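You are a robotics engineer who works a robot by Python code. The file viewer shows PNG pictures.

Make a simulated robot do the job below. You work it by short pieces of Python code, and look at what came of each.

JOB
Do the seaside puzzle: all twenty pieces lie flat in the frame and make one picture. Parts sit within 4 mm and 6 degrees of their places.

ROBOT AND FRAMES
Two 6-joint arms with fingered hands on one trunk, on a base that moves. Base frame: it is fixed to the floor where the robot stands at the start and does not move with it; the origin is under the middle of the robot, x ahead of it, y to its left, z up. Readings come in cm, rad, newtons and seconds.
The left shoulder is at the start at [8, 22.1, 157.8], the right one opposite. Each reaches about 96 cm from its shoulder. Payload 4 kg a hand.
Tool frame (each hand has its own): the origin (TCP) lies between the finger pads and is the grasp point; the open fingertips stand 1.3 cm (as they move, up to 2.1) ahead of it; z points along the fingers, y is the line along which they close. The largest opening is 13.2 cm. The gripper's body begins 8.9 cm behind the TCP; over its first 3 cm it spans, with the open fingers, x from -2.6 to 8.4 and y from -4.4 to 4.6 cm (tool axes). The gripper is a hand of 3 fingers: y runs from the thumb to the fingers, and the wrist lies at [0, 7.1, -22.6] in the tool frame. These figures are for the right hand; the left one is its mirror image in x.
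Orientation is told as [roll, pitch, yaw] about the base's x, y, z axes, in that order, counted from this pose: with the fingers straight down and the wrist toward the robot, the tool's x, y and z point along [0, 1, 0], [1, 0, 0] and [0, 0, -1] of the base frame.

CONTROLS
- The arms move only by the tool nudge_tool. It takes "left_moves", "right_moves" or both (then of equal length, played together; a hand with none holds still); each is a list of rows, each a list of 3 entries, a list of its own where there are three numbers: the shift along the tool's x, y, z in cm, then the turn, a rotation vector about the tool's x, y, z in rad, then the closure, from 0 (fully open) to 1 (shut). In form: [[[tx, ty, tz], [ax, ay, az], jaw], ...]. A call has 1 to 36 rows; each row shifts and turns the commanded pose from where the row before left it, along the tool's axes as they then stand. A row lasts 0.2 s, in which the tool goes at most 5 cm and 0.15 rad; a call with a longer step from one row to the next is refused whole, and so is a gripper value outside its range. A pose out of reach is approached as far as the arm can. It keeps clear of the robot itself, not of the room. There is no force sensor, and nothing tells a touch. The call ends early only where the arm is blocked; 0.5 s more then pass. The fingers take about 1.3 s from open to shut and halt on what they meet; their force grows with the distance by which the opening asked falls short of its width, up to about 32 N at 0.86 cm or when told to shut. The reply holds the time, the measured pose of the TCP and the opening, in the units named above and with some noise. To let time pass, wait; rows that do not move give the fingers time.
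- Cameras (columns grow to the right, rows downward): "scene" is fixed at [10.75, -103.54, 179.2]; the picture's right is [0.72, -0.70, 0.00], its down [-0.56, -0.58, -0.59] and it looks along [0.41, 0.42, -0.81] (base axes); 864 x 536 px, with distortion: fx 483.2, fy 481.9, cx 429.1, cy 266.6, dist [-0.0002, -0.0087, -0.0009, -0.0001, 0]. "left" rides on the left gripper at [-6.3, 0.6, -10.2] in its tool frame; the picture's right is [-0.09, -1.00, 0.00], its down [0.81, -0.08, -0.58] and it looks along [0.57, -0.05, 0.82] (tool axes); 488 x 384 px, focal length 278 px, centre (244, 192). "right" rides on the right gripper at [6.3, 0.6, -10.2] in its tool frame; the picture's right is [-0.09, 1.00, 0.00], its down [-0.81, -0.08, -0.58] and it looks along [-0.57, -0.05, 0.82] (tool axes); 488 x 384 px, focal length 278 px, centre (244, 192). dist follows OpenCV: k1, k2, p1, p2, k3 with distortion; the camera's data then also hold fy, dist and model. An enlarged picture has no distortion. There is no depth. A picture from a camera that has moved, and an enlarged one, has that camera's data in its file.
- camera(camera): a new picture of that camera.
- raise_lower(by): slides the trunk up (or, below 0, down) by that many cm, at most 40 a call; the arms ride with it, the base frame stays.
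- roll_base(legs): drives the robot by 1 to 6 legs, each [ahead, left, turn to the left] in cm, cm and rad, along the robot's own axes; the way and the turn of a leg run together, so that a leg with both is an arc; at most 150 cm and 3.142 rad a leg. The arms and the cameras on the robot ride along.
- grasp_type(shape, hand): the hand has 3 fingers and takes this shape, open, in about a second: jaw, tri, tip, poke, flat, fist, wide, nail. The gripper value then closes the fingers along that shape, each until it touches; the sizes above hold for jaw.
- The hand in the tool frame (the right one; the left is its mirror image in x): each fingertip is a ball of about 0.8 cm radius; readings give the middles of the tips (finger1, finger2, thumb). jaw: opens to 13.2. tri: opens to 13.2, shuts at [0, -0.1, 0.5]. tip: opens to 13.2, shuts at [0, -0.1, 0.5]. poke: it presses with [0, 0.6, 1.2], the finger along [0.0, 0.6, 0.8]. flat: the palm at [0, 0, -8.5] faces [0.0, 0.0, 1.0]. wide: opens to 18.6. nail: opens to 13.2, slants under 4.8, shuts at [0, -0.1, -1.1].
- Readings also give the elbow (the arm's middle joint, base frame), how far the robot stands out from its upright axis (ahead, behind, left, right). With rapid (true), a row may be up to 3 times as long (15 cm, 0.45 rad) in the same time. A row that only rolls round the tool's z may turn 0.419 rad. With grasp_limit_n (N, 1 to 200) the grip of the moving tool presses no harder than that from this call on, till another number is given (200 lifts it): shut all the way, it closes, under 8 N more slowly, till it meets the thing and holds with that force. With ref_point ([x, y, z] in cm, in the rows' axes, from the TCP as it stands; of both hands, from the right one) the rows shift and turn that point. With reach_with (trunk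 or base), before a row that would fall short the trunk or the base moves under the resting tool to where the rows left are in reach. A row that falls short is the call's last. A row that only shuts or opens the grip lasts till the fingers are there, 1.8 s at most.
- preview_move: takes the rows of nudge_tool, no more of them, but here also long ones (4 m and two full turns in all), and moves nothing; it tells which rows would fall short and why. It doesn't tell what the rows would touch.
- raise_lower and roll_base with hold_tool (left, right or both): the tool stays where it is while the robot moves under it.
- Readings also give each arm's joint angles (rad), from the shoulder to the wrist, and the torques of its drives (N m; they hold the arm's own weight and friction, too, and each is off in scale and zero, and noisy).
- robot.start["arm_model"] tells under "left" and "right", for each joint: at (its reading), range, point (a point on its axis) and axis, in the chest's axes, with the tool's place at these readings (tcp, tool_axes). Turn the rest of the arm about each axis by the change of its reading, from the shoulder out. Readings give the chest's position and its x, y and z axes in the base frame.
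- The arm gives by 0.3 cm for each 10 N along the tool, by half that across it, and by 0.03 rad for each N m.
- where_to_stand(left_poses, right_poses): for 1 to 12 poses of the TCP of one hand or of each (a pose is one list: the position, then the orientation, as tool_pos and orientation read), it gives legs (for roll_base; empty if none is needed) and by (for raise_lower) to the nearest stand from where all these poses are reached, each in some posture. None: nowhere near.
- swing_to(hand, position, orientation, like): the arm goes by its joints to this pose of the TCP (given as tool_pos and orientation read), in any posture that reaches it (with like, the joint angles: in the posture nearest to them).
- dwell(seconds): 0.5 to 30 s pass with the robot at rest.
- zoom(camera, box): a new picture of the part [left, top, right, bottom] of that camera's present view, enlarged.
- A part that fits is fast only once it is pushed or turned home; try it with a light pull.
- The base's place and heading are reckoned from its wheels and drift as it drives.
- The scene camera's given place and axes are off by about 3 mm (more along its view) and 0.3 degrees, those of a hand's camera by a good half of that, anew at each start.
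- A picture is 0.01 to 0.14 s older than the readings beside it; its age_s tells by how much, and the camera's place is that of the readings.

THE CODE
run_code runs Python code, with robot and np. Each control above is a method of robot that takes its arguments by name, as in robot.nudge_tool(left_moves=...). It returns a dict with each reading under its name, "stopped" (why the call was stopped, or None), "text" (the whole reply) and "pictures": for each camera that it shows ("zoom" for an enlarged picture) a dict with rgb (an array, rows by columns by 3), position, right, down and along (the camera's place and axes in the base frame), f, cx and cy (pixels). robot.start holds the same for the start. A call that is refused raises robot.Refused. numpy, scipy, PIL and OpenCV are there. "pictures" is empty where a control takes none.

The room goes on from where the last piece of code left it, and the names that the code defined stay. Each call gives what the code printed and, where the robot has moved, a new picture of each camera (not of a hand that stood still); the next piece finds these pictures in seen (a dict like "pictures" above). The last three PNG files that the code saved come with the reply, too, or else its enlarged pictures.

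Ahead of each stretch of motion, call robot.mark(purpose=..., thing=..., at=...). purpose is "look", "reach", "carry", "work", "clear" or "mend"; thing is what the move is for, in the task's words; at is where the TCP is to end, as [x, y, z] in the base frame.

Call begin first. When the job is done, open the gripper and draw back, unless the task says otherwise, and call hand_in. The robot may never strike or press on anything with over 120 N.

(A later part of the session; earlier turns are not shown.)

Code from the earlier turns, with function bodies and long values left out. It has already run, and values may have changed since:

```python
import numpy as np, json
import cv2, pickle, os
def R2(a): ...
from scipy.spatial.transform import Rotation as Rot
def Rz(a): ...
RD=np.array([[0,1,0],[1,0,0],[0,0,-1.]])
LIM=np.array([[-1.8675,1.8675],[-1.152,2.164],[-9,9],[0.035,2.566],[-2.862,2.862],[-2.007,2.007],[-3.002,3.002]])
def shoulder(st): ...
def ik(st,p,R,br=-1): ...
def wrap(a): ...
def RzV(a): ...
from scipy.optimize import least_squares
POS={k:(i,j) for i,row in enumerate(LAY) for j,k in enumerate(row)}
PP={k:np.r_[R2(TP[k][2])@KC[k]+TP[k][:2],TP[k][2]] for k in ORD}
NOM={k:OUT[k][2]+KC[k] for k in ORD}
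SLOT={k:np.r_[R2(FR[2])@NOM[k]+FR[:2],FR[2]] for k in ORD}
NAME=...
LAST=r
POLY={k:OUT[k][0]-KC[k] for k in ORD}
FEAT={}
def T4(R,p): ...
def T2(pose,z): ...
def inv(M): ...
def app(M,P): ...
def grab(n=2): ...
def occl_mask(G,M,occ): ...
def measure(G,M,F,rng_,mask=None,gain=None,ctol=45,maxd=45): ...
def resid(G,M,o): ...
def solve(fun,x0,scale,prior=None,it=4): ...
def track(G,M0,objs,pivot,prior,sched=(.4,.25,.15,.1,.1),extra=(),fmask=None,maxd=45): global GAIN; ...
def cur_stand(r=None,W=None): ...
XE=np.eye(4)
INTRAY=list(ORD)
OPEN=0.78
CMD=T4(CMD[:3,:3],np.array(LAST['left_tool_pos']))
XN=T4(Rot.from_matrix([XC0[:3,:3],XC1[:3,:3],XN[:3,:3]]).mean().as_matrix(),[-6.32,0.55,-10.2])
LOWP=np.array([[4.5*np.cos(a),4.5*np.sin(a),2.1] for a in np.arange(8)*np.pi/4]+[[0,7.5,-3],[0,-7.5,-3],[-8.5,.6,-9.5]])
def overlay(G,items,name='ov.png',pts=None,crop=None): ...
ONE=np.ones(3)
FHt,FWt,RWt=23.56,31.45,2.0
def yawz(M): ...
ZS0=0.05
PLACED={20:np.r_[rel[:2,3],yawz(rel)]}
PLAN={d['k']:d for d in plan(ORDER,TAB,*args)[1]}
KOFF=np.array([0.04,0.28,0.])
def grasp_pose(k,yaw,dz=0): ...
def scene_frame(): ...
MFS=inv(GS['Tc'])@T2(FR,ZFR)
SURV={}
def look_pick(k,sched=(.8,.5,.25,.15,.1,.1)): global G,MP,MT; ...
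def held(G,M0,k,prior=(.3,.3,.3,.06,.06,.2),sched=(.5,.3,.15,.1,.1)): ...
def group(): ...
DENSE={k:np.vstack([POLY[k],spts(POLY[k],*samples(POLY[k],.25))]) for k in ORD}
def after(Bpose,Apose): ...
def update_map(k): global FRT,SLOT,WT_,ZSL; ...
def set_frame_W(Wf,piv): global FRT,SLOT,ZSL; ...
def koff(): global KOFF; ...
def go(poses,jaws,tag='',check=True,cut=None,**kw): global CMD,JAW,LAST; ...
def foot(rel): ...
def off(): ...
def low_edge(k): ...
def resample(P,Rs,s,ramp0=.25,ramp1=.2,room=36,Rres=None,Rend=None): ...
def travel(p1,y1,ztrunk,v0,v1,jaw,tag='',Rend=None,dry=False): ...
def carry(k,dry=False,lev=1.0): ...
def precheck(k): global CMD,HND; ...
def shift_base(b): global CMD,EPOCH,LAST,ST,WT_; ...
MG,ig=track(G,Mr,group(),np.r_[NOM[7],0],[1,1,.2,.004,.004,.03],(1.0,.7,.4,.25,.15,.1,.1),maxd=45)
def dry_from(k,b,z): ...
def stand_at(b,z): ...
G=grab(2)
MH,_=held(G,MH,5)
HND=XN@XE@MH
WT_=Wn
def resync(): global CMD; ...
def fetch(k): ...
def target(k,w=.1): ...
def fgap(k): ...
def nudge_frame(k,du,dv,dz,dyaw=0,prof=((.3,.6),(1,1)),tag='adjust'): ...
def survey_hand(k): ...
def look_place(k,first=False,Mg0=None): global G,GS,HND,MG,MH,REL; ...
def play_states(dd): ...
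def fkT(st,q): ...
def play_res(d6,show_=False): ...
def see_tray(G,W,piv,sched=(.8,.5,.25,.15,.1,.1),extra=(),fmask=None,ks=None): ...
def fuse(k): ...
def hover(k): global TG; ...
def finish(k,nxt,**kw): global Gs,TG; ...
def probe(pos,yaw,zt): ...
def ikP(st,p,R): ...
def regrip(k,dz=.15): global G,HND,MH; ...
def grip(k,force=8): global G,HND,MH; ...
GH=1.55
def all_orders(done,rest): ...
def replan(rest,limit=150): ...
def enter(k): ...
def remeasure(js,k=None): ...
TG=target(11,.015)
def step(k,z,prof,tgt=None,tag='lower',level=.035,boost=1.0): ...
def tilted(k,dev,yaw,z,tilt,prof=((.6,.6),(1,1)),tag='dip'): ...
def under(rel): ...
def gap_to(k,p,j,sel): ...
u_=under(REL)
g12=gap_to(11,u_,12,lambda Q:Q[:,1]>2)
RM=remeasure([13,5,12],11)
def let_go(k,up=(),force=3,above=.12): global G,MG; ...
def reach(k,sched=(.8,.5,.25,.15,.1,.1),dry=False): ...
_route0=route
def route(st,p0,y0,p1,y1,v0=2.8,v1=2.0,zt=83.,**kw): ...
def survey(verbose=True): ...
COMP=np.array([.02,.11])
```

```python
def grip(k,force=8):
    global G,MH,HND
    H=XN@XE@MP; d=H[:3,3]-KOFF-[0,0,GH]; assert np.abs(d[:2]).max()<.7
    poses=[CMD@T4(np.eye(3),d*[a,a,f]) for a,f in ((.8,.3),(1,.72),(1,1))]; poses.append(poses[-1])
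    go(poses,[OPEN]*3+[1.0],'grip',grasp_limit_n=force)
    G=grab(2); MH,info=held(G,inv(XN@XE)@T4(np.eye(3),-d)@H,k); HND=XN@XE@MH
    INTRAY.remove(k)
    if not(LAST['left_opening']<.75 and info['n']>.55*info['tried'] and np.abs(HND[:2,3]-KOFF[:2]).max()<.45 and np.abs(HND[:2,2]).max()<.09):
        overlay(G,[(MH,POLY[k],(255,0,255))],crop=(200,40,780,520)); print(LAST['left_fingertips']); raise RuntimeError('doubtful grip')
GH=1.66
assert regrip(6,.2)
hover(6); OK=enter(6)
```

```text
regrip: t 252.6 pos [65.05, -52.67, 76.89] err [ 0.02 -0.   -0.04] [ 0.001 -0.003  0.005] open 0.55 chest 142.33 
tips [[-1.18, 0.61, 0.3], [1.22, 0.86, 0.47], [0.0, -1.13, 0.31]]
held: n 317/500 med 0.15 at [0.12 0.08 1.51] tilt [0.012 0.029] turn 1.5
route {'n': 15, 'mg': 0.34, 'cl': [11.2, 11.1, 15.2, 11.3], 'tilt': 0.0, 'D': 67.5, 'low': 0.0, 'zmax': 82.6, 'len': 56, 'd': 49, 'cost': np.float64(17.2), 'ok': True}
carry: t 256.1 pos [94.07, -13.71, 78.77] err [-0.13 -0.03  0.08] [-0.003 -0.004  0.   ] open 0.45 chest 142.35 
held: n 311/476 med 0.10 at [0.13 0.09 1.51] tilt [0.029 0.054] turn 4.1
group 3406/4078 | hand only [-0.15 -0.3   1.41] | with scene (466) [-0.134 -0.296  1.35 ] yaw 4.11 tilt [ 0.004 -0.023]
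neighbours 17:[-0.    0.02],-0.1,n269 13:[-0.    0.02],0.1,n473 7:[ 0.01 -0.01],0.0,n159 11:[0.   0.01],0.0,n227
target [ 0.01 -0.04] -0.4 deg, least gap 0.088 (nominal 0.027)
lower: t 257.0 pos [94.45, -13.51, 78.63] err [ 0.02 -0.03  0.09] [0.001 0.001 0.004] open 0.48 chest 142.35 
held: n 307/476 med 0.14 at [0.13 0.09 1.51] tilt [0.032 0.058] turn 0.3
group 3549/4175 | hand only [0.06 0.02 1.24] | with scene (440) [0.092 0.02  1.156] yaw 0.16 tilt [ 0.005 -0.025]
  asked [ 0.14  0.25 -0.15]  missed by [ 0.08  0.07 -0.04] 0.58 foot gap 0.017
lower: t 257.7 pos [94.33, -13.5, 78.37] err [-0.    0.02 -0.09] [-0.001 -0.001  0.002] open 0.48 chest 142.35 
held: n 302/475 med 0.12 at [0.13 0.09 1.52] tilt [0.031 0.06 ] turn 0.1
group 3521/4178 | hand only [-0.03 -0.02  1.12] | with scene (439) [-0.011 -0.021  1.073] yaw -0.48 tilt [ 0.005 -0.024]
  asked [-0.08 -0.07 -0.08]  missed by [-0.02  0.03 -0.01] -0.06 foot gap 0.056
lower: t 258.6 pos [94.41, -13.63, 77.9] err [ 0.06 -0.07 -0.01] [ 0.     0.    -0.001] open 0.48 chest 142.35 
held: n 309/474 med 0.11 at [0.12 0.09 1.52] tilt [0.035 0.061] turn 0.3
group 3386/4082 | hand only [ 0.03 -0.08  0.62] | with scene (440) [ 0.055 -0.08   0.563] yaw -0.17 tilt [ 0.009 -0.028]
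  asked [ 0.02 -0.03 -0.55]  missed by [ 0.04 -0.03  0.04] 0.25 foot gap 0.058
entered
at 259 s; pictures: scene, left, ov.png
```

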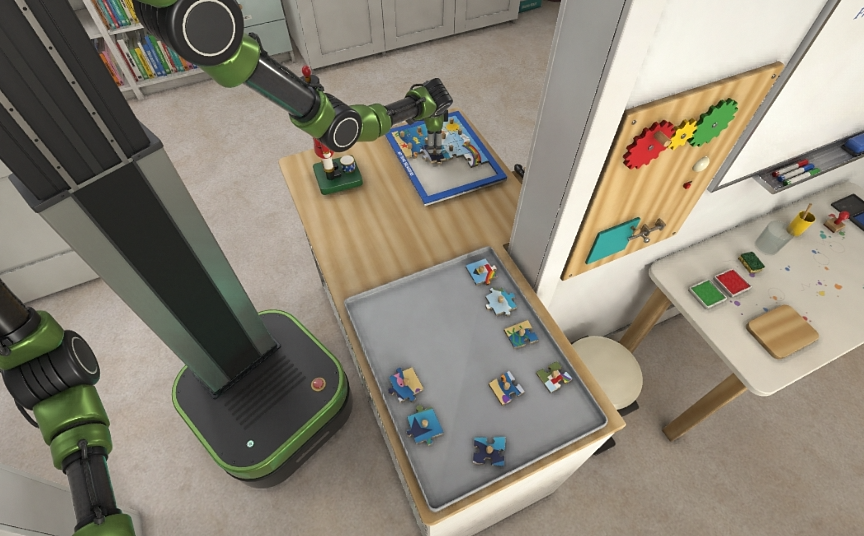

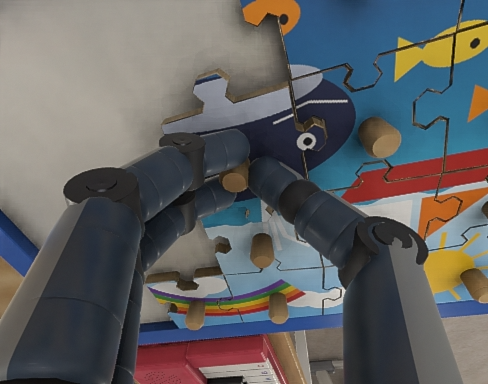

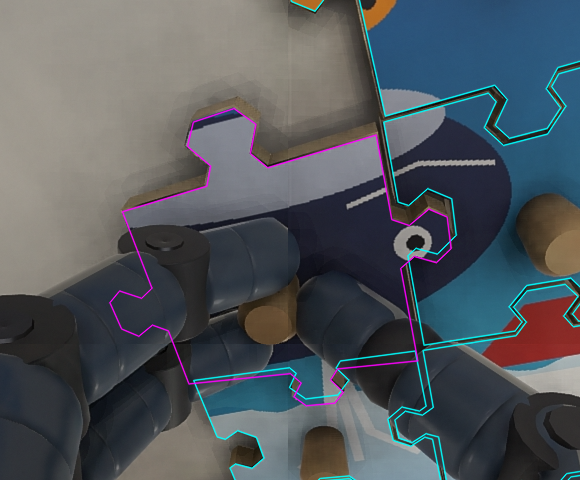

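```python
_finish0=finish
def finish(k,nxt,**kw):
    global COMP
    COMP=np.array([.02,np.clip(.06+.2*(HND[1,3]-.1),.03,.15)]); _finish0(k,nxt,**kw)
st=cur_stand()
for y in (-115,-110,-104,-98):
    p=grasp_pose(1,np.radians(y)); q,D,cl=ikP(st,p[None],(Rz(np.radians(y))@RD)[None]); s2=st[:3]+[124]; y2=np.radians(y)-PP[1][2]+SLOT[1][2]; q2=ik(s2,np.r_[SLOT[1][:2],ZSL+1.5],Rz(y2)@RD)
    print(y,q.round(2),cl.round(1),None if q2 is None else q2.round(2))
finish(6,1); update_map(1); precheck(1)
```

```text
-115 [[ 0.63  0.44  0.    0.93 -0.62 -1.7  -1.09]] [[28.3  3.7 15.3 31.5]] [ 1.47  0.97  0.    0.53  0.65 -1.76  1.23]
-110 [[ 0.64  0.46  0.    0.9  -0.59 -1.74 -1.01]] [[28.5  3.1 15.3 32.1]] [ 1.47  0.93  0.    0.62  0.67 -1.74  1.32]
-104 [[ 0.64  0.49  0.    0.86 -0.56 -1.78 -0.92]] [[28.8  2.4 15.3 32.9]] [ 1.47  0.88  0.    0.7   0.69 -1.71  1.42]
-98 [[ 0.65  0.51  0.    0.82 -0.51 -1.81 -0.83]] [[29.   1.7 15.3 33.6]] [ 1.48  0.84  0.    0.77  0.7  -1.67  1.53]
mount [ 0.089 -0.074  0.059  0.001  0.001 -0.001] rms 0.67
resync [-0.    -0.014  0.014  0.     0.    -0.   ]
let go: t 260.5 pos [94.42, -13.49, 78.11] err [0.12 0.06 0.05] [-0.004  0.     0.002] open 2.88 chest 142.35 
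released at [0.04 0.01 0.08] -0.6 tilt [ 0.005 -0.012] n 440 slip in tool axes [ 0.01 -0.08]
route {'n': 14, 'mg': 0.1, 'cl': [11.1, 2.2, 16.4, 24.3], 'tilt': 0.02, 'D': 67.4, 'low': 0.0, 'zmax': 82.5, 'len': 52, 'd': 46, 'cost': np.float64(14.4), 'ok': True}
hover: t 263.8 pos [74.58, -55.19, 79.55] err [-0.18 -0.01  0.04] [ 0.005 -0.003 -0.004] open 2.88 chest 142.27 
tray [-0.06 -0.01 -0.05] 815 / 1369
piece [-0.    -0.002 -0.001  0.     0.    -0.002] 525 knob in tool [-0.04  0.12  4.26]
survey 20:(+0.03,+0.08,+0.4) 14:(-0.01,+0.02,+0.9) 8:(+0.08,+0.08,+0.1) 17:(+0.03,-0.01,+0.4) 10:(+0.07,+0.05,+0.2) 5:(-0.02,+0.01,-0.0) 13:(+0.03,+0.01,+0.2) 7:(+0.05,-0.05,+0.6) 16:(+0.06,+0.03,+0.3) 12:(-0.03,+0.05,+0.3) 11:(+0.03,+0.04,+0.4) 6:(+0.05,+0.01,-0.6)
mount [ 0.087 -0.071  0.059  0.001  0.001 -0.001] rms 0.67
resync [-0.005  0.006  0.01  -0.     0.    -0.   ]
route {'n': 27, 'mg': 0.09, 'cl': [15.0, 2.2, 15.3, 25.5], 'tilt': 0.21, 'D': 70.3, 'low': -0.0, 'zmax': 96.8, 'len': 50, 'd': 37, 'cost': np.float64(29.0), 'ok': True}
dry 0.09229974461611157 [ 1.47  0.88  0.    0.76  0.68 -1.75  1.45]
at 264 s; pictures: scene, left, ov.png
```

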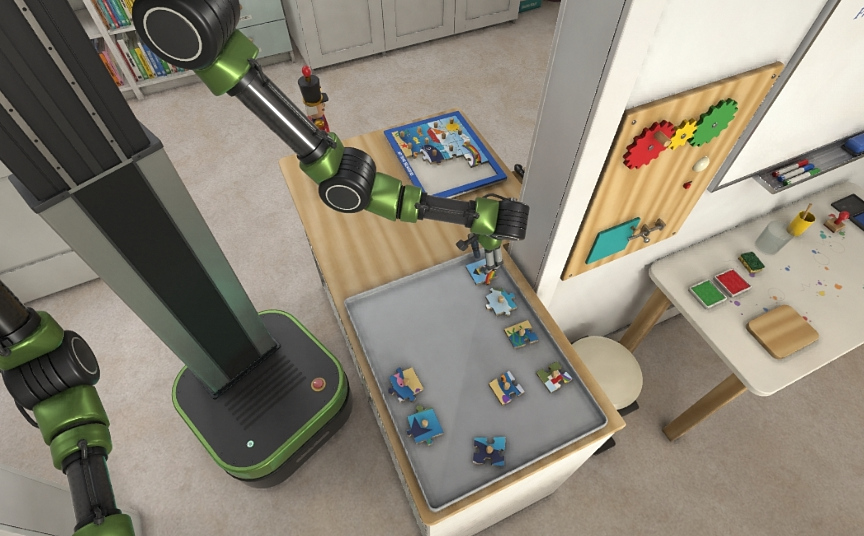

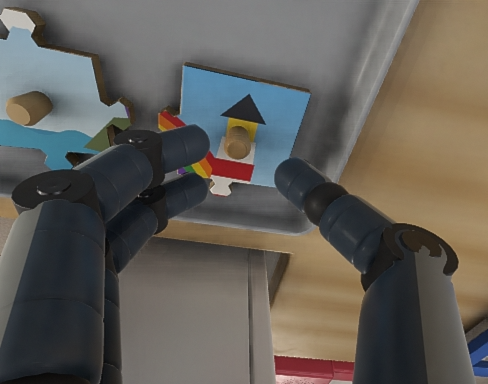

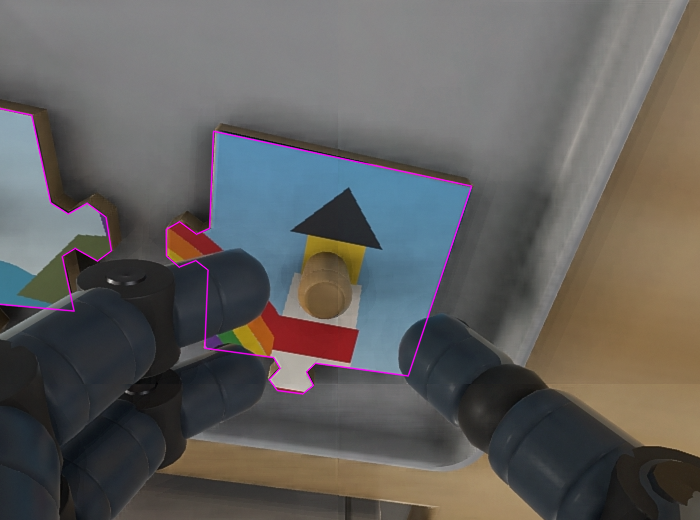

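```python
def route(st,p0,y0,p1,y1,v0=2.8,v1=2.0,zt=83.,verbose=True,wt=1.0,**kw):
    kw.setdefault('ramp0',.16)
    d=np.linalg.norm((p1-p0)[:2]); sc=min(.4,7/max(d,1e-3)); t=np.linspace(0,1,9)[1:]; SZ=[(0,p0[2])]; za=p0[2]+v0; zb=p1[2]+v1
    if v0>0: SZ+=[(0,p0[2]+v0*u) for u in t]
    z0_,z1_=max(zt,za+.5),max(zt,zb+.5)
    SZ+=[(sc*u*u,z0_-(z0_-za)*(1-u)**2) for u in t]+[(sc+(1-2*sc)*u,z0_+(z1_-z0_)*u*u*(3-2*u)) for u in np.linspace(0,1,50)[1:]]+[(1-sc*(1-u)**2,z1_-(z1_-zb)*u*u) for u in t]
    if v1>0: SZ+=[(1,zb-v1*u) for u in t]
    s,z=np.array(SZ).T; S=shoulder(st); e=(p1-p0)[:2]/max(d,1e-3); n=np.array([-e[1],e[0]]); n=n*np.sign(n@(S[:2]-(p0+p1)[:2]/2))
    B=np.stack([np.sin(np.pi*m*s) for m in range(1,6)],1); env=np.clip(np.minimum(s,1-s)/.1,0,1); env=env*env*(3-2*env)
    def mk(x):
        x=x.reshape(5,5); P=np.c_[p0[:2]+(s+B@x[0]*.1)[:,None]*(p1-p0)[:2]+(B@x[1]*10)[:,None]*n,z+env*(B@x[2])*5]; Y=y0+(y1-y0)*s+B@x[3]*.5
        rad=P[:,:2]-S[:2]; rad/=np.linalg.norm(rad,axis=1,keepdims=True); tl=env*(B@x[4])*.4
        return P,Rot.from_rotvec(np.c_[rad[:,1],-rad[:,0],0*s]*tl[:,None]).as_matrix()@RzV(Y)@RD,tl
    P,R,_=mk(np.zeros(25)); q,D,cl=ikP(st,P,R); me=np.minimum(q-LIM[:,0],LIM[:,1]-q); me[-1,6]=LIM[6,1]-abs(wrap(q[-1,6]))
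    clt=np.minimum([5,5,5,3.5],np.minimum(cl[0]-.2+20*s[:,None],cl[-1]-.2+20*(1-s[:,None])))
    mt=np.minimum(.1,np.minimum(me[0],me[-1])-.01); Dm=max(70.3,D[0],D[-1]); lowt=np.minimum(z-2.15,79.5)
    def terms(x):
        P,R,tl=mk(x); q,D,cl=ikP(st,P,R); a=np.linalg.norm(np.diff(P,axis=0),axis=1)/4.7
        b=np.arccos(np.clip((np.einsum('nij,nij->n',R[1:],R[:-1])-1)/2,-1,1))/.142; dl=(a**4+b**4+1e-8)**.25
        return P,R,tl,q,D,cl,dl,a,np.minimum(q-LIM[:,0],LIM[:,1]-q),(P[:,None,2]+np.einsum('nj,mj->nm',R[:,2,:],LOWP)).min(1)
    def res(x):
        P,R,tl,q,D,cl,dl,a,mg,low=terms(x)
        return np.r_[np.sqrt(dl+.3*a),.7*wt*tl,(25*np.maximum(mt-mg,0)).ravel(),(1.2*np.maximum(clt-cl,0)).ravel(),2*np.maximum(D-Dm,0),2*np.maximum(lowt-low,0),(x.reshape(5,5)*np.array([.15,.5,1,1.6,2.4])).ravel()]
    inits=[np.zeros(25)]; inits[0][5]=.5
    if q[0,6]*q[-1,6]<0:
        for sg in (1,-1,0):
            x=np.zeros((5,5)); x[3,0]=sg*np.sign(y1-y0)*1.5; x[4,0]=1.3; x[4,1]=sg*.8; x[2,0]=.8; inits.append(x.ravel())
    best=min((least_squares(res,x,max_nfev=60) for x in inits),key=lambda r:r.cost)
    P,R,tl,q,D,cl,dl,a,mg,low=terms(best.x); Pr,Rr,sr=resample(P,R,s,**kw)
    inf=dict(n=len(Pr),mg=round(float(mg.min()),2),cl=cl.min(0).round(1).tolist(),tilt=round(float(np.abs(tl).max()),2),D=round(float(D.max()),1),low=round(float((low-lowt).min()),1),zmax=round(float(P[:,2].max()),1),len=round(float(a.sum()*4.7)),d=round(d))
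    inf['ok']=bool(inf['mg']>.02 and min(inf['cl'])>1.5 and inf['D']<71.2 and inf['low']>-.6)
    if verbose: print('route',inf)
    return Pr,Rr,sr,inf
precheck(1); grip(1); hover(1); OK=enter(1)
```

```text
route {'n': 27, 'mg': 0.09, 'cl': [15.0, 2.5, 15.3, 22.8], 'tilt': 0.22, 'D': 70.3, 'low': -0.0, 'zmax': 96.8, 'len': 52, 'd': 37, 'ok': True}
dry 0.0910851475831651 [ 1.47  0.88  0.    0.76  0.68 -1.75  1.45]
grip: t 266.4 pos [74.7, -55.05, 76.92] err [-0.02  0.05 -0.01] [ 0.004 -0.003 -0.004] open 0.26 chest 142.27 
held: n 266/348 med 0.12 at [0.03 0.3  1.59] tilt [-0.008  0.007] turn -2.7
route {'n': 28, 'mg': 0.09, 'cl': [14.7, 2.5, 15.3, 22.7], 'tilt': 0.21, 'D': 70.3, 'low': -0.0, 'zmax': 96.7, 'len': 52, 'd': 37, 'ok': True}
carry: t 272.5 pos [101.39, -29.55, 96.67] err [-0.03  0.07 -0.09] [-0.001 -0.002  0.005] open 0.3 chest 142.25 
trunk: t 275.4 pos [101.43, -29.54, 78.85] err [0.01 0.08 0.08] [-0.001 -0.002  0.003] open 0.3 chest 124.33 
held: n 250/347 med 0.11 at [0.02 0.29 1.57] tilt [0.002 0.05 ] turn -0.6
group 1601/2108 | hand only [0.07 0.06 1.43] | with scene (436) [0.077 0.057 1.422] yaw -0.42 tilt [-0.018  0.029]
neighbours 16:[0.01 0.01],0.1,n415
target [0.01 0.02] -0.5 deg, least gap 0.092 (nominal 0.051)
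lower: t 276.0 pos [101.21, -29.49, 78.81] err [-0.12  0.13  0.22] [-0.001 -0.002  0.003] open 0.3 chest 124.33 
held: n 249/345 med 0.09 at [0.02 0.29 1.57] tilt [0.003 0.058] turn -0.0
group 1585/2069 | hand only [ 0.   -0.01  1.29] | with scene (436) [-0.011 -0.022  1.264] yaw -0.43 tilt [-0.017  0.03 ]
  asked [-0.08 -0.03 -0.18]  missed by [-0.01 -0.05  0.02] 0.04 foot gap 0.054
lower: t 276.6 pos [101.41, -29.52, 78.52] err [0.05 0.06 0.01] [-0.001 -0.001  0.004] open 0.3 chest 124.33 
held: n 256/344 med 0.09 at [0.02 0.29 1.57] tilt [0.003 0.061] turn 0.0
group 1594/2044 | hand only [ 0.   -0.    1.14] | with scene (438) [-0.005 -0.009  1.119] yaw -0.43 tilt [-0.017  0.03 ]
  asked [ 0.01  0.05 -0.08]  missed by [-0.   -0.04 -0.06] 0.04 foot gap 0.065
lower: t 277.5 pos [101.41, -29.43, 78.08] err [0.04 0.11 0.16] [-0.001 -0.001  0.005] open 0.3 chest 124.33 
held: n 258/346 med 0.10 at [0.03 0.29 1.57] tilt [0.001 0.055] turn 0.0
group 1534/1909 | hand only [0.07 0.01 0.65] | with scene (433) [ 0.06  -0.001  0.632] yaw -0.34 tilt [-0.014  0.029]
  asked [ 0.    0.04 -0.6 ]  missed by [ 0.06 -0.03  0.11] 0.13 foot gap 0.05
entered
at 278 s; pictures: scene, right, left, ov.png
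```

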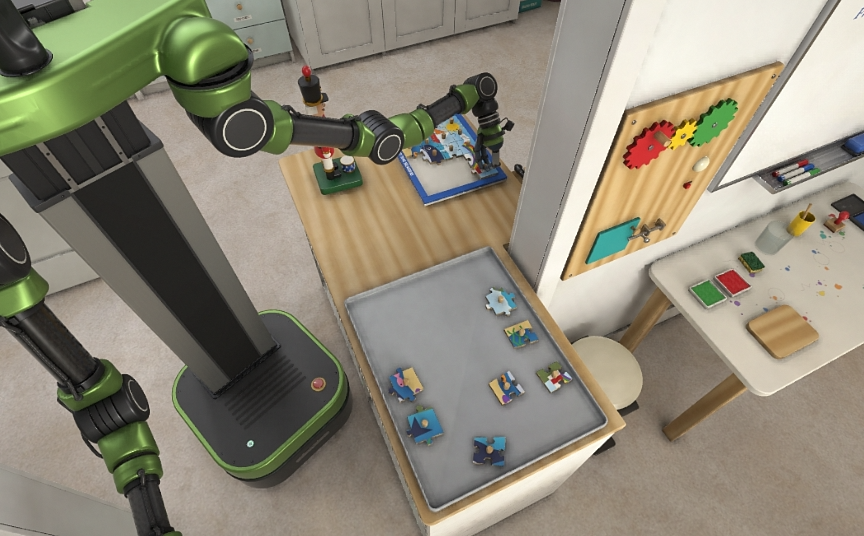

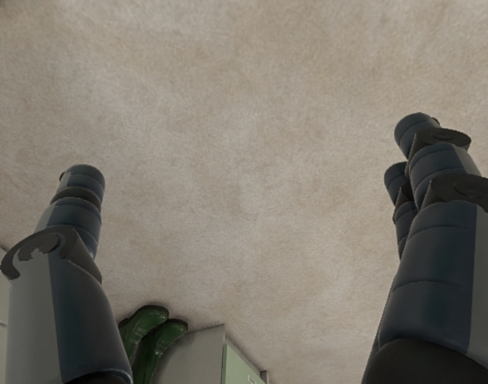

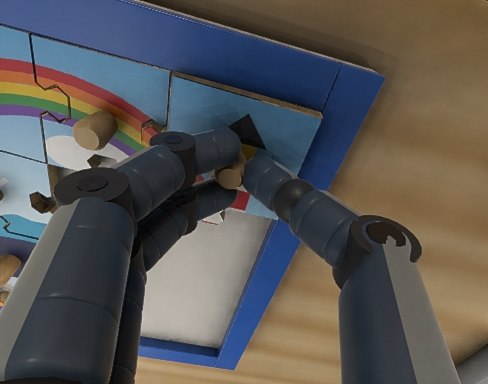

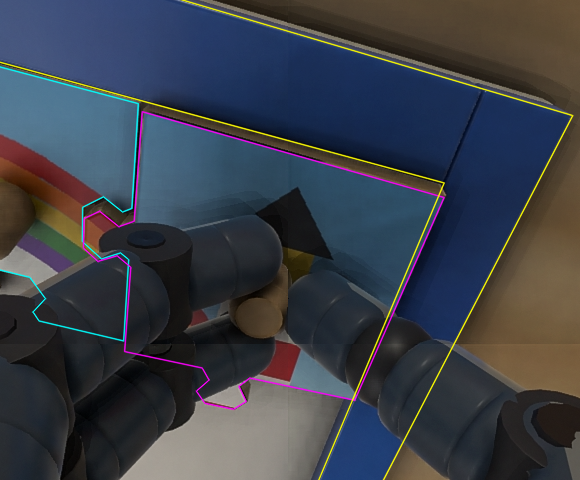

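```python
finish(1,2)
```

```text
mount [ 0.111 -0.08   0.026  0.001  0.002 -0.001] rms 0.69
resync [-0.009  0.02   0.017 -0.001 -0.001  0.001]
let go: t 279.3 pos [101.42, -29.17, 77.91] err [ 0.11  0.21 -0.12] [-0.    -0.001  0.004] open 2.99 chest 124.33 
released at [-0.01  0.03  0.06] -0.4 tilt [-0.002 -0.001] n 414 slip in tool axes [-0.01 -0.07]
route {'n': 15, 'mg': 0.14, 'cl': [11.3, 1.9, 5.0, 25.6], 'tilt': 0.06, 'D': 69.4, 'low': 0.0, 'zmax': 86.3, 'len': 57, 'd': 47, 'ok': True}
hover: t 282.8 pos [71.98, -65.5, 79.41] err [ 0.09 -0.09 -0.12] [-0.002  0.001  0.005] open 3.0 chest 124.49 
tray [-0.16  0.07  0.03] 1085 / 2201
piece [ 0.002  0.003 -0.007 -0.     0.001  0.002] 383 knob in tool [0.05 0.15 4.11]
survey 20:(+0.03,+0.08,+0.4) 14:(-0.01,+0.03,+0.8) 8:(+0.08,+0.09,+0.1) 17:(+0.02,+0.05,+0.5) 10:(+0.07,+0.10,-0.0) 5:(-0.02,+0.01,-0.0) 13:(+0.03,+0.01,+0.2) 7:(+0.05,+0.05,+0.7) 16:(-0.00,+0.10,-0.5) 12:(-0.03,+0.05,+0.3) 11:(+0.03,+0.04,+0.4) 6:(+0.05,+0.01,-0.6) 1:(-0.04,+0.04,-0.2)
at 283 s; pictures: scene, left, ov.png
```

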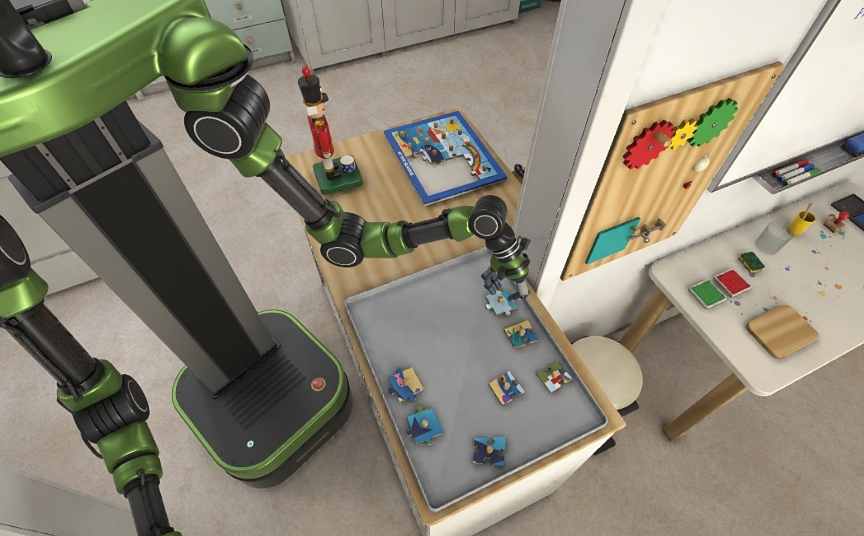

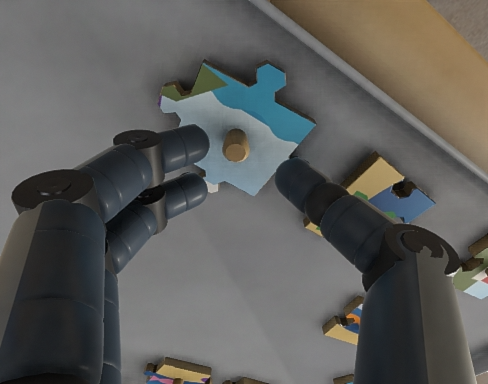

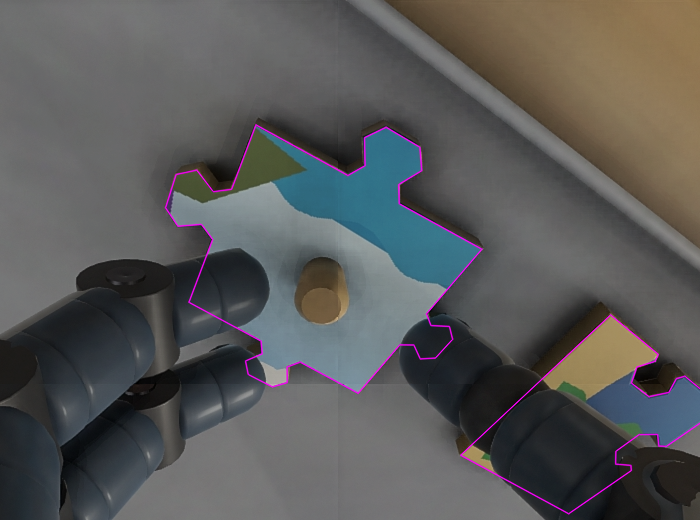

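```python
fetch(2); OK=enter(2)
```

```text
mount [ 0.111 -0.088  0.018  0.001  0.002 -0.001] rms 0.69
resync [ 0.01   0.003 -0.01   0.    -0.     0.001]
route {'n': 32, 'mg': 0.09, 'cl': [13.8, 1.9, 4.8, 24.5], 'tilt': 0.45, 'D': 70.3, 'low': -0.0, 'zmax': 86.2, 'len': 82, 'd': 51, 'ok': True}
dry 0.08692167137483553 [ 1.38  0.71  0.    1.06 -0.7  -1.87 -1.51]
grip: t 285.6 pos [71.79, -65.46, 76.97] err [-0.09 -0.   -0.09] [-0.002  0.001  0.004] open 0.5 chest 124.49 
held: n 307/417 med 0.09 at [0.06 0.17 1.51] tilt [0.023 0.021] turn 1.6
route {'n': 31, 'mg': 0.09, 'cl': [13.8, 1.9, 4.9, 24.6], 'tilt': 0.45, 'D': 70.3, 'low': -0.0, 'zmax': 85.7, 'len': 81, 'd': 51, 'ok': True}
carry: t 292.3 pos [97.45, -21.43, 78.58] err [-0.06  0.01 -0.13] [ 0.    -0.002  0.003] open 0.33 chest 124.38 
held: n 208/390 med 0.33 at [-0.02  0.38  1.42] tilt [0.058 0.018] turn -6.9
group 3219/3908 | hand only [ 0.11 -0.47  1.32] | with scene (347) [ 0.084 -0.504  1.39 ] yaw -7.71 tilt [0.036 0.058]
neighbours 10:[ 0.   -0.02],-0.1,n659 7:[-0.    0.01],0.1,n225 16:[0.01 0.01],0.1,n209 6:[0.01 0.01],-0.1,n381 1:[ 0.01 -0.  ],-0.2,n224
target [0.02 0.06] 0.0 deg, least gap 0.062 (nominal 0.019)
lower: t 293.2 pos [97.5, -21.01, 78.33] err [-0.01 -0.05 -0.11] [-0.004  0.003 -0.002] open 0.33 chest 124.38 
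held: n 257/388 med 0.14 at [-0.08  0.41  1.32] tilt [ 0.098 -0.013] turn -0.4
group 3292/4014 | hand only [-0.01  0.    1.2 ] | with scene (355) [-1.000e-02  1.000e-03  1.206e+00] yaw -0.63 tilt [0.009 0.023]
  asked [-0.06  0.57 -0.29] level missed by [-0.03 -0.06  0.11] -0.65 foot gap -0.024
lower: t 294.1 pos [97.47, -20.85, 78.42] err [-0.09  0.05  0.06] [-0.003  0.005 -0.004] open 0.33 chest 124.38 
held: n 257/388 med 0.14 at [-0.08  0.41  1.31] tilt [ 0.1   -0.013] turn -0.0
group 3325/4051 | hand only [-0.01  0.16  1.19] | with scene (358) [-0.003  0.157  1.169] yaw -0.09 tilt [0.01  0.022]
  asked [ 0.04  0.07 -0.08]  missed by [-0.03  0.08  0.04] -0.11 foot gap -0.006
lower: t 294.8 pos [97.36, -21.09, 78.2] err [-0.2  -0.1  -0.08] [-0.002  0.003  0.002] open 0.33 chest 124.38 
held: n 256/388 med 0.13 at [-0.08  0.42  1.31] tilt [ 0.1   -0.014] turn -0.1
group 3284/4000 | hand only [-0.    0.02  1.04] | with scene (361) [-1.000e-03  2.300e-02  1.028e+00] yaw 0.37 tilt [0.011 0.023]
  asked [ 0.03 -0.08 -0.08]  missed by [-0.03 -0.05 -0.06] 0.35 foot gap 0.013
lower: t 295.3 pos [97.47, -20.9, 78.33] err [-0.13  0.05  0.01] [-0.007 -0.001 -0.001] open 0.33 chest 124.38 
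held: n 264/388 med 0.14 at [-0.08  0.41  1.31] tilt [ 0.099 -0.014] turn -0.0
group 3297/4010 | hand only [0.08 0.1  1.14] | with scene (347) [0.083 0.095 1.126] yaw 0.01 tilt [0.006 0.024]
  asked [0.03 0.05 0.04]  missed by [0.06 0.02 0.06] -0.01 foot gap 0.029
lower: t 296.5 pos [97.44, -21.01, 77.66] err [-0.1  -0.06 -0.05] [-0.007 -0.001 -0.001] open 0.33 chest 124.38 
held: n 262/389 med 0.13 at [-0.08  0.41  1.31] tilt [ 0.098 -0.012] turn 0.1
group 3081/3813 | hand only [-0.02  0.06  0.5 ] | with scene (357) [-0.015  0.058  0.486] yaw 0.01 tilt [0.006 0.023]
  asked [-0.06 -0.02 -0.61]  missed by [-0.04 -0.02 -0.03] -0.01 foot gap 0.04
entered
at 297 s; pictures: scene, left, ov.png
```

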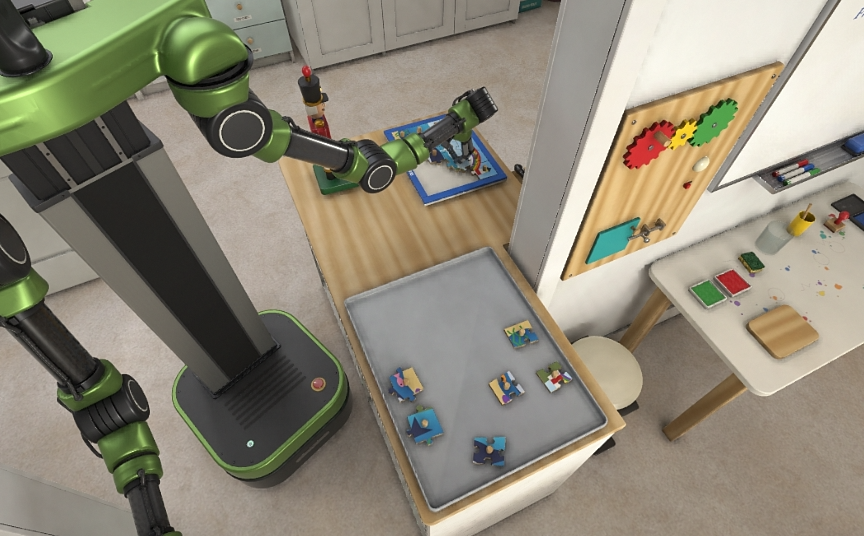

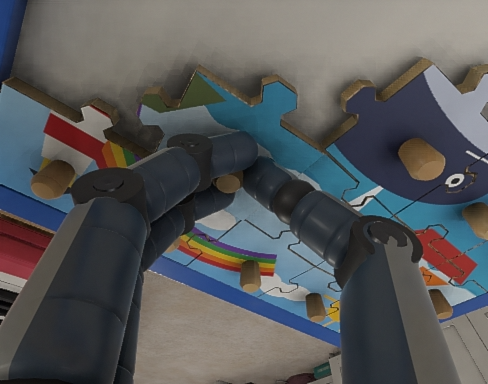

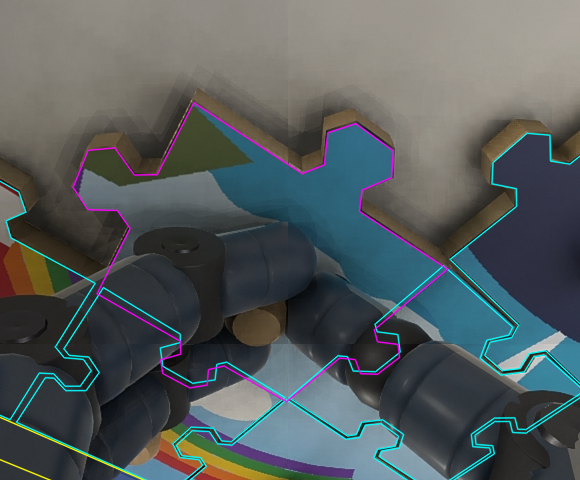

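```python
finish(2,9)
```

```text
mount [ 0.107 -0.096  0.018  0.001  0.002 -0.001] rms 0.7
resync [-0.035 -0.    -0.015 -0.    -0.     0.   ]
let go: t 298.4 pos [97.42, -21.03, 77.92] err [-0.13  0.08  0.01] [-0.007 -0.001 -0.001] open 3.11 chest 124.38 
released at [0.08 0.12 0.07] -0.2 tilt [-0.     0.001] n 342 slip in tool axes [ 0.11 -0.18]
route {'n': 24, 'mg': 0.03, 'cl': [13.5, 5.0, 5.1, 25.8], 'tilt': 0.07, 'D': 68.3, 'low': -0.0, 'zmax': 82.7, 'len': 86, 'd': 73, 'ok': True}
hover: t 304.3 pos [56.37, -82.03, 79.63] err [-0.27  0.11  0.1 ] [ 0.001 -0.007 -0.002] open 3.11 chest 124.33 
tray [ 0.11  0.31 -0.05] 1271 / 1557
piece [-0.002  0.005  0.001  0.    -0.     0.001] 441 knob in tool [ 0.   -0.34  4.25]
survey 20:(+0.03,+0.08,+0.4) 14:(-0.01,+0.05,+0.6) 8:(+0.08,+0.08,+0.1) 17:(+0.02,+0.07,+0.4) 10:(+0.06,+0.07,+0.1) 5:(-0.02,+0.01,-0.0) 13:(+0.03,+0.01,+0.2) 7:(+0.06,+0.08,+0.2) 16:(+0.06,+0.02,-0.5) 12:(-0.03,+0.05,+0.3) 11:(+0.03,+0.04,+0.4) 6:(+0.05,+0.03,-0.2) 1:(+0.03,-0.05,+0.5) 2:(+0.09,+0.08,-0.3)
at 304 s; pictures: scene, left, ov.png
```

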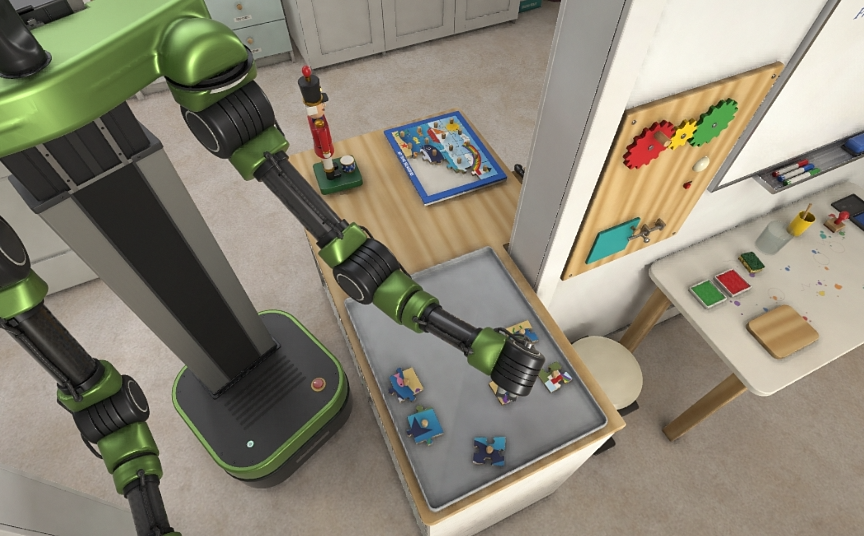

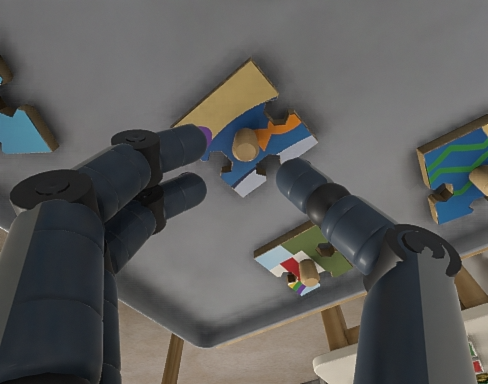

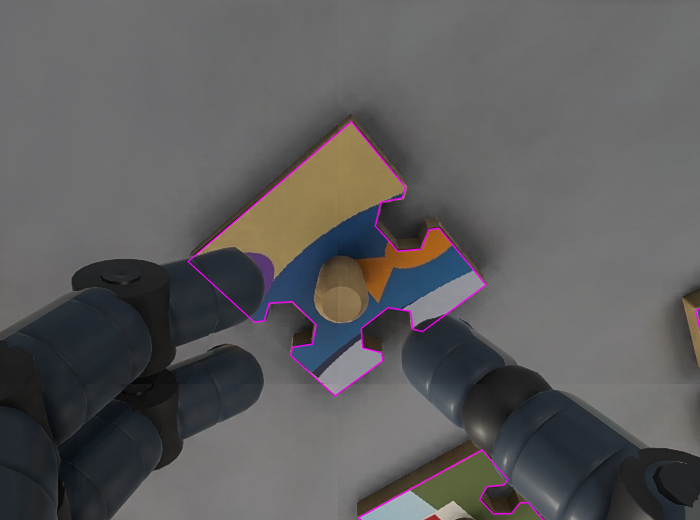

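```python
fetch(9); OK=enter(9)
```

```text
mount [ 0.096 -0.092  0.011  0.001  0.002 -0.002] rms 0.73
resync [-0.012  0.014 -0.001 -0.    -0.    -0.001]
route {'n': 22, 'mg': 0.07, 'cl': [8.7, 5.0, 5.0, 22.1], 'tilt': 0.06, 'D': 68.7, 'low': 0.0, 'zmax': 83.5, 'len': 87, 'd': 77, 'ok': True}
dry 0.0882630266183626 [ 1.64  0.29  0.    1.75 -0.21 -1.38 -2.85]
grip: t 307.1 pos [56.98, -81.89, 77.02] err [-0.04 -0.04  0.06] [ 0.001 -0.006 -0.001] open 0.69 chest 124.33 
held: n 204/226 med 0.07 at [-0.01  0.17  1.56] tilt [0.021 0.032] turn -0.6
route {'n': 22, 'mg': 0.07, 'cl': [8.7, 5.0, 5.0, 22.1], 'tilt': 0.06, 'D': 68.7, 'low': 0.0, 'zmax': 83.5, 'len': 87, 'd': 77, 'ok': True}
carry: t 312.7 pos [88.73, -11.97, 78.9] err [-0.12  0.07  0.14] [-0.003 -0.004  0.001] open 0.63 chest 124.32 
held: n 202/227 med 0.10 at [0.03 0.14 1.56] tilt [0.018 0.045] turn 0.5
group 4146/5633 | hand only [-0.27 -0.1   1.38] | with scene (390) [-0.251 -0.113  1.354] yaw 0.74 tilt [-0.014  0.001]
neighbours 13:[0.   0.01],0.0,n471 11:[0.01 0.02],-0.1,n436 6:[0.01 0.01],-0.2,n250
target [0.03 0.04] -0.0 deg, least gap 0.105 (nominal 0.056)
lower: t 313.6 pos [89.09, -12.01, 78.59] err [-0.07 -0.02  0.04] [-0.003 -0.002  0.005] open 0.63 chest 124.32 
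held: n 203/227 med 0.10 at [0.04 0.14 1.59] tilt [0.012 0.055] turn 0.0
group 4277/5651 | hand only [ 0.08 -0.01  1.22] | with scene (396) [ 0.091 -0.021  1.21 ] yaw 0.07 tilt [-0.017 -0.001]
  asked [ 0.28  0.15 -0.21]  missed by [ 0.06 -0.06  0.07] 0.09 foot gap 0.053
lower: t 314.7 pos [89.14, -11.89, 77.85] err [ 0.03  0.02 -0.01] [-0.003 -0.002  0.006] open 0.59 chest 124.32 
held: n 194/232 med 0.12 at [0.03 0.14 1.58] tilt [0.01  0.054] turn 0.5
group 3915/5280 | hand only [0.01 0.11 0.45] | with scene (398) [0.02  0.098 0.423] yaw 0.55 tilt [-0.021  0.001]
  asked [-0.06  0.06 -0.69]  missed by [-0.01  0.06 -0.1 ] 0.57 foot gap 0.064
entered
at 315 s; pictures: scene, left, ov.png
```

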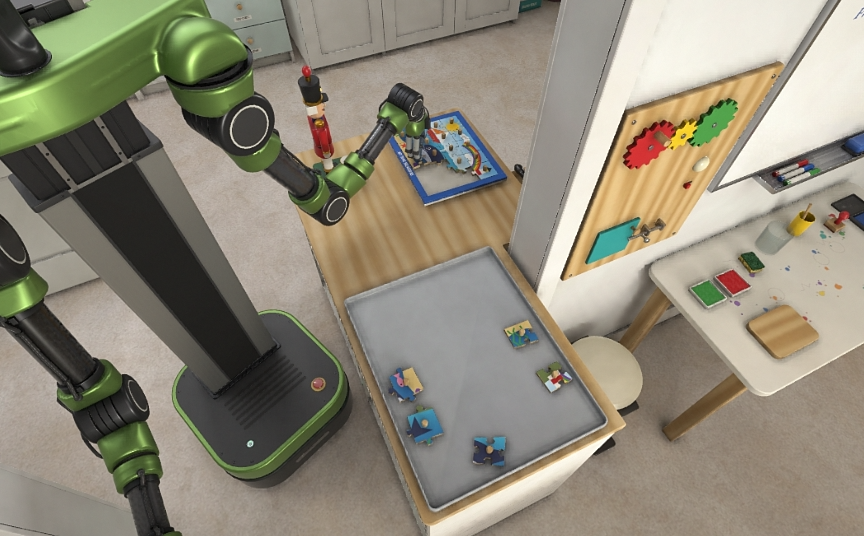

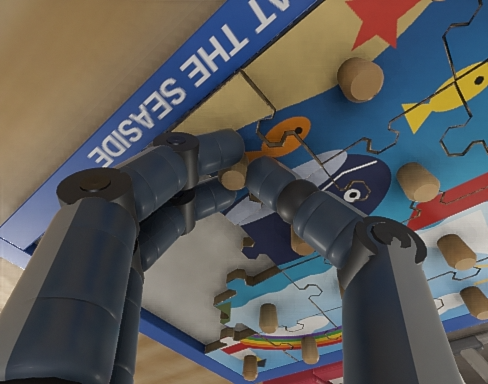

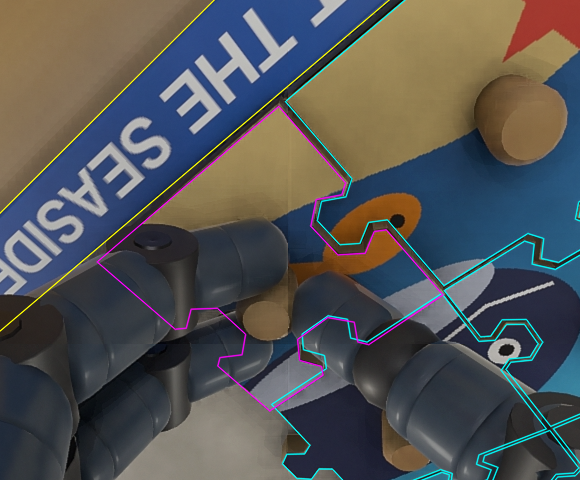

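```python
finish(9,4)
```

```text
mount [ 0.091 -0.095  0.014  0.001  0.002 -0.002] rms 0.72
resync [-0.013  0.007  0.008 -0.    -0.     0.   ]
let go: t 316.7 pos [88.88, -12.04, 78.11] err [-0.12 -0.01 -0.02] [-0.002 -0.002  0.006] open 2.83 chest 124.32 
released at [0.01 0.02 0.09] 0.2 tilt [-0.004 -0.005] n 361 slip in tool axes [-0.01 -0.08]
route {'n': 21, 'mg': 0.14, 'cl': [8.6, 5.0, 5.0, 21.9], 'tilt': 0.11, 'D': 68.1, 'low': 0.1, 'zmax': 86.5, 'len': 86, 'd': 79, 'ok': True}
hover: t 321.9 pos [66.91, -87.8, 79.6] err [ 0.05 -0.25  0.07] [ 0.003 -0.002  0.005] open 2.83 chest 124.35 
tray [ 0.    0.16 -0.04] 452 / 985
piece [-0.001  0.002  0.001 -0.    -0.    -0.001] 431 knob in tool [-0.22  0.24  4.26]
survey 20:(+0.03,+0.08,+0.4) 14:(-0.01,+0.05,+0.6) 8:(+0.08,+0.08,+0.1) 17:(+0.01,+0.07,+0.4) 10:(+0.06,+0.07,+0.1) 5:(-0.02,+0.01,-0.0) 13:(+0.02,+0.00,+0.3) 7:(+0.06,+0.08,+0.2) 16:(+0.06,+0.02,-0.5) 12:(-0.03,+0.05,+0.3) 11:(-0.01,-0.03,+0.1) 6:(+0.04,-0.01,+0.9) 1:(+0.03,-0.05,+0.5) 2:(+0.09,+0.08,-0.3) 9:(+0.02,-0.06,+0.3)
at 322 s; pictures: scene, left, ov.png
```

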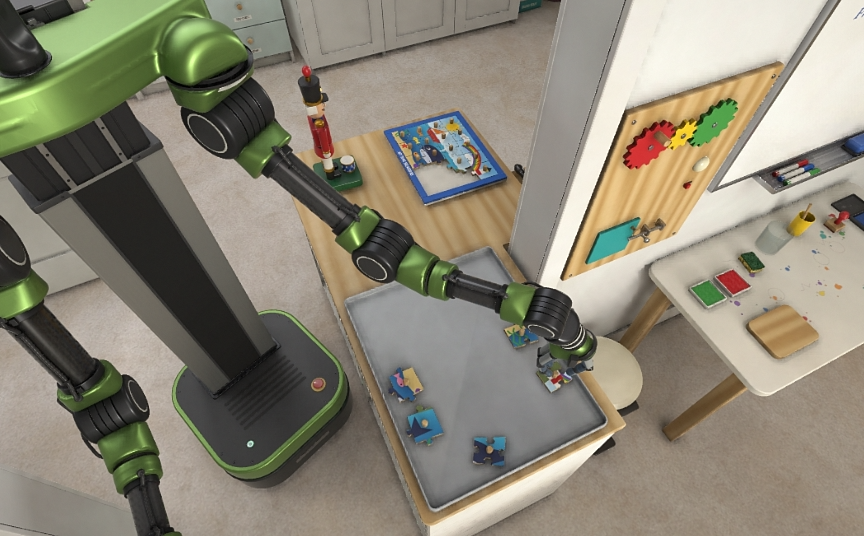

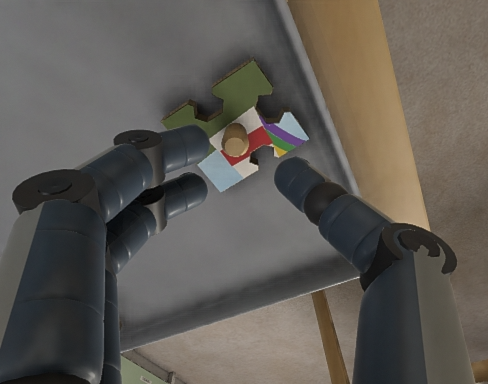

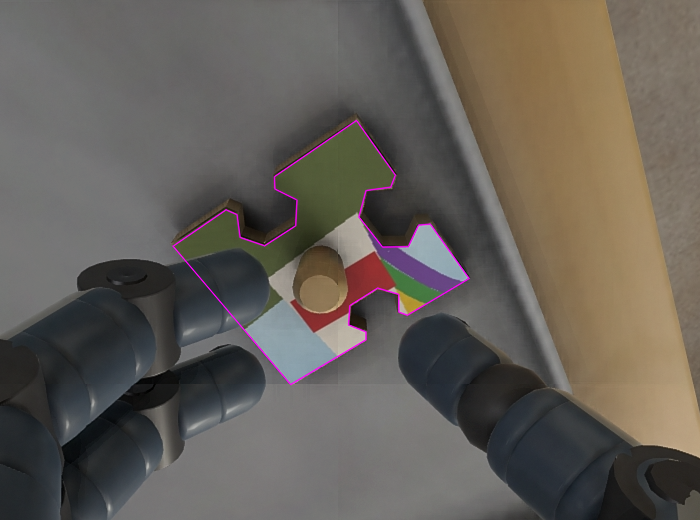

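```python
fetch(4); OK=enter(4)
```

```text
mount [ 0.098 -0.1    0.02   0.001  0.002 -0.002] rms 0.73
resync [-0.016 -0.007  0.001 -0.    -0.     0.001]
route {'n': 19, 'mg': 0.18, 'cl': [15.5, 4.9, 5.0, 25.6], 'tilt': 0.08, 'D': 68.8, 'low': 0.0, 'zmax': 85.0, 'len': 77, 'd': 67, 'ok': True}
dry 0.1796479715101995 [ 1.32  0.49  0.    1.44 -0.45 -1.42 -2.45]
grip: t 324.5 pos [67.12, -87.59, 76.82] err [ 0.12 -0.16 -0.11] [ 0.004 -0.002  0.004] open 0.12 chest 124.35 
held: n 152/234 med 0.12 at [0.04 0.41 1.4 ] tilt [0.01  0.027] turn 2.9
route {'n': 20, 'mg': 0.18, 'cl': [15.4, 4.9, 5.0, 25.6], 'tilt': 0.08, 'D': 68.8, 'low': 0.0, 'zmax': 85.2, 'len': 77, 'd': 67, 'ok': True}
carry: t 329.0 pos [96.42, -27.19, 78.32] err [ 0.17  0.15 -0.25] [-0.002 -0.001  0.001] open 0.07 chest 124.28 
held: n 159/240 med 0.17 at [0.02 0.42 1.35] tilt [-0.003  0.006] turn 0.1
group 1668/2112 | hand only [-0.06 -0.01  1.24] | with scene (167) [-0.053 -0.021  1.19 ] yaw 0.00 tilt [0.    0.042]
neighbours 16:[-0. -0.],-0.0,n560 1:[-0.   -0.01],-0.1,n195 2:[0.   0.02],-0.1,n352
target [ 0.03 -0.  ] -0.7 deg, least gap 0.066 (nominal 0.021)
lower: t 330.1 pos [96.47, -27.18, 78.37] err [ 0.13  0.15 -0.12] [-0.001  0.002  0.002] open 0.12 chest 124.28 
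held: n 160/248 med 0.19 at [0.03 0.43 1.34] tilt [-0.017 -0.006] turn 1.2
group 1691/2100 | hand only [ 0.04 -0.05  1.25] | with scene (137) [ 0.023 -0.046  1.281] yaw 0.53 tilt [0.017 0.059]
  asked [ 0.08  0.04 -0.08]  missed by [-0.01 -0.06  0.17] 1.21 foot gap -0.028
lower: t 330.9 pos [96.44, -27.19, 78.29] err [ 0.12  0.18 -0.04] [-0.    -0.003 -0.002] open 0.12 chest 124.28 
held: n 164/247 med 0.15 at [0.01 0.44 1.29] tilt [-0.015 -0.017] turn 0.0
group 1741/2154 | hand only [ 0.01 -0.06  1.12] | with scene (152) [ 0.02  -0.065  1.085] yaw -0.89 tilt [-0.01   0.003]
  asked [ 0.01  0.04 -0.18] level missed by [-0.01 -0.06 -0.01] -0.22 foot gap 0.03
lower: t 331.6 pos [96.26, -27.22, 78.16] err [-0.08  0.09 -0.09] [-0.    -0.004  0.003] open 0.12 chest 124.28 
held: n 164/249 med 0.14 at [0.02 0.44 1.3 ] tilt [-0.014 -0.016] turn -0.0
group 1741/2153 | hand only [-0.05 -0.03  1.1 ] | with scene (151) [-0.046 -0.031  1.079] yaw -0.49 tilt [-0.007 -0.   ]
  asked [ 0.01  0.06 -0.08]  missed by [-0.07 -0.03  0.07] 0.19 foot gap -0.015
lower: t 332.5 pos [96.35, -27.26, 78.1] err [-0.07  0.04 -0.07] [ 0.002 -0.002 -0.002] open 0.12 chest 124.28 
held: n 166/247 med 0.14 at [0.01 0.45 1.31] tilt [-0.006 -0.02 ] turn 0.1
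group 1665/2138 | hand only [ 0.04 -0.07  0.97] | with scene (149) [ 0.043 -0.071  0.957] yaw -0.81 tilt [ 0.006 -0.005]
  asked [ 0.07  0.03 -0.08]  missed by [ 0.02 -0.07 -0.04] -0.13 foot gap 0.039
lower: t 333.7 pos [96.48, -27.12, 77.86] err [0.05 0.12 0.12] [ 0.002 -0.002 -0.005] open 0.15 chest 124.28 
held: n 160/247 med 0.17 at [0.   0.45 1.29] tilt [-0.004 -0.021] turn -0.1
group 1598/2091 | hand only [0.02 0.06 0.55] | with scene (140) [0.015 0.061 0.561] yaw -0.96 tilt [ 0.013 -0.001]
  asked [-0.01  0.07 -0.44]  missed by [-0.02  0.07  0.04] -0.28 foot gap 0.016
entered
at 334 s; pictures: scene, left, ov.png
```

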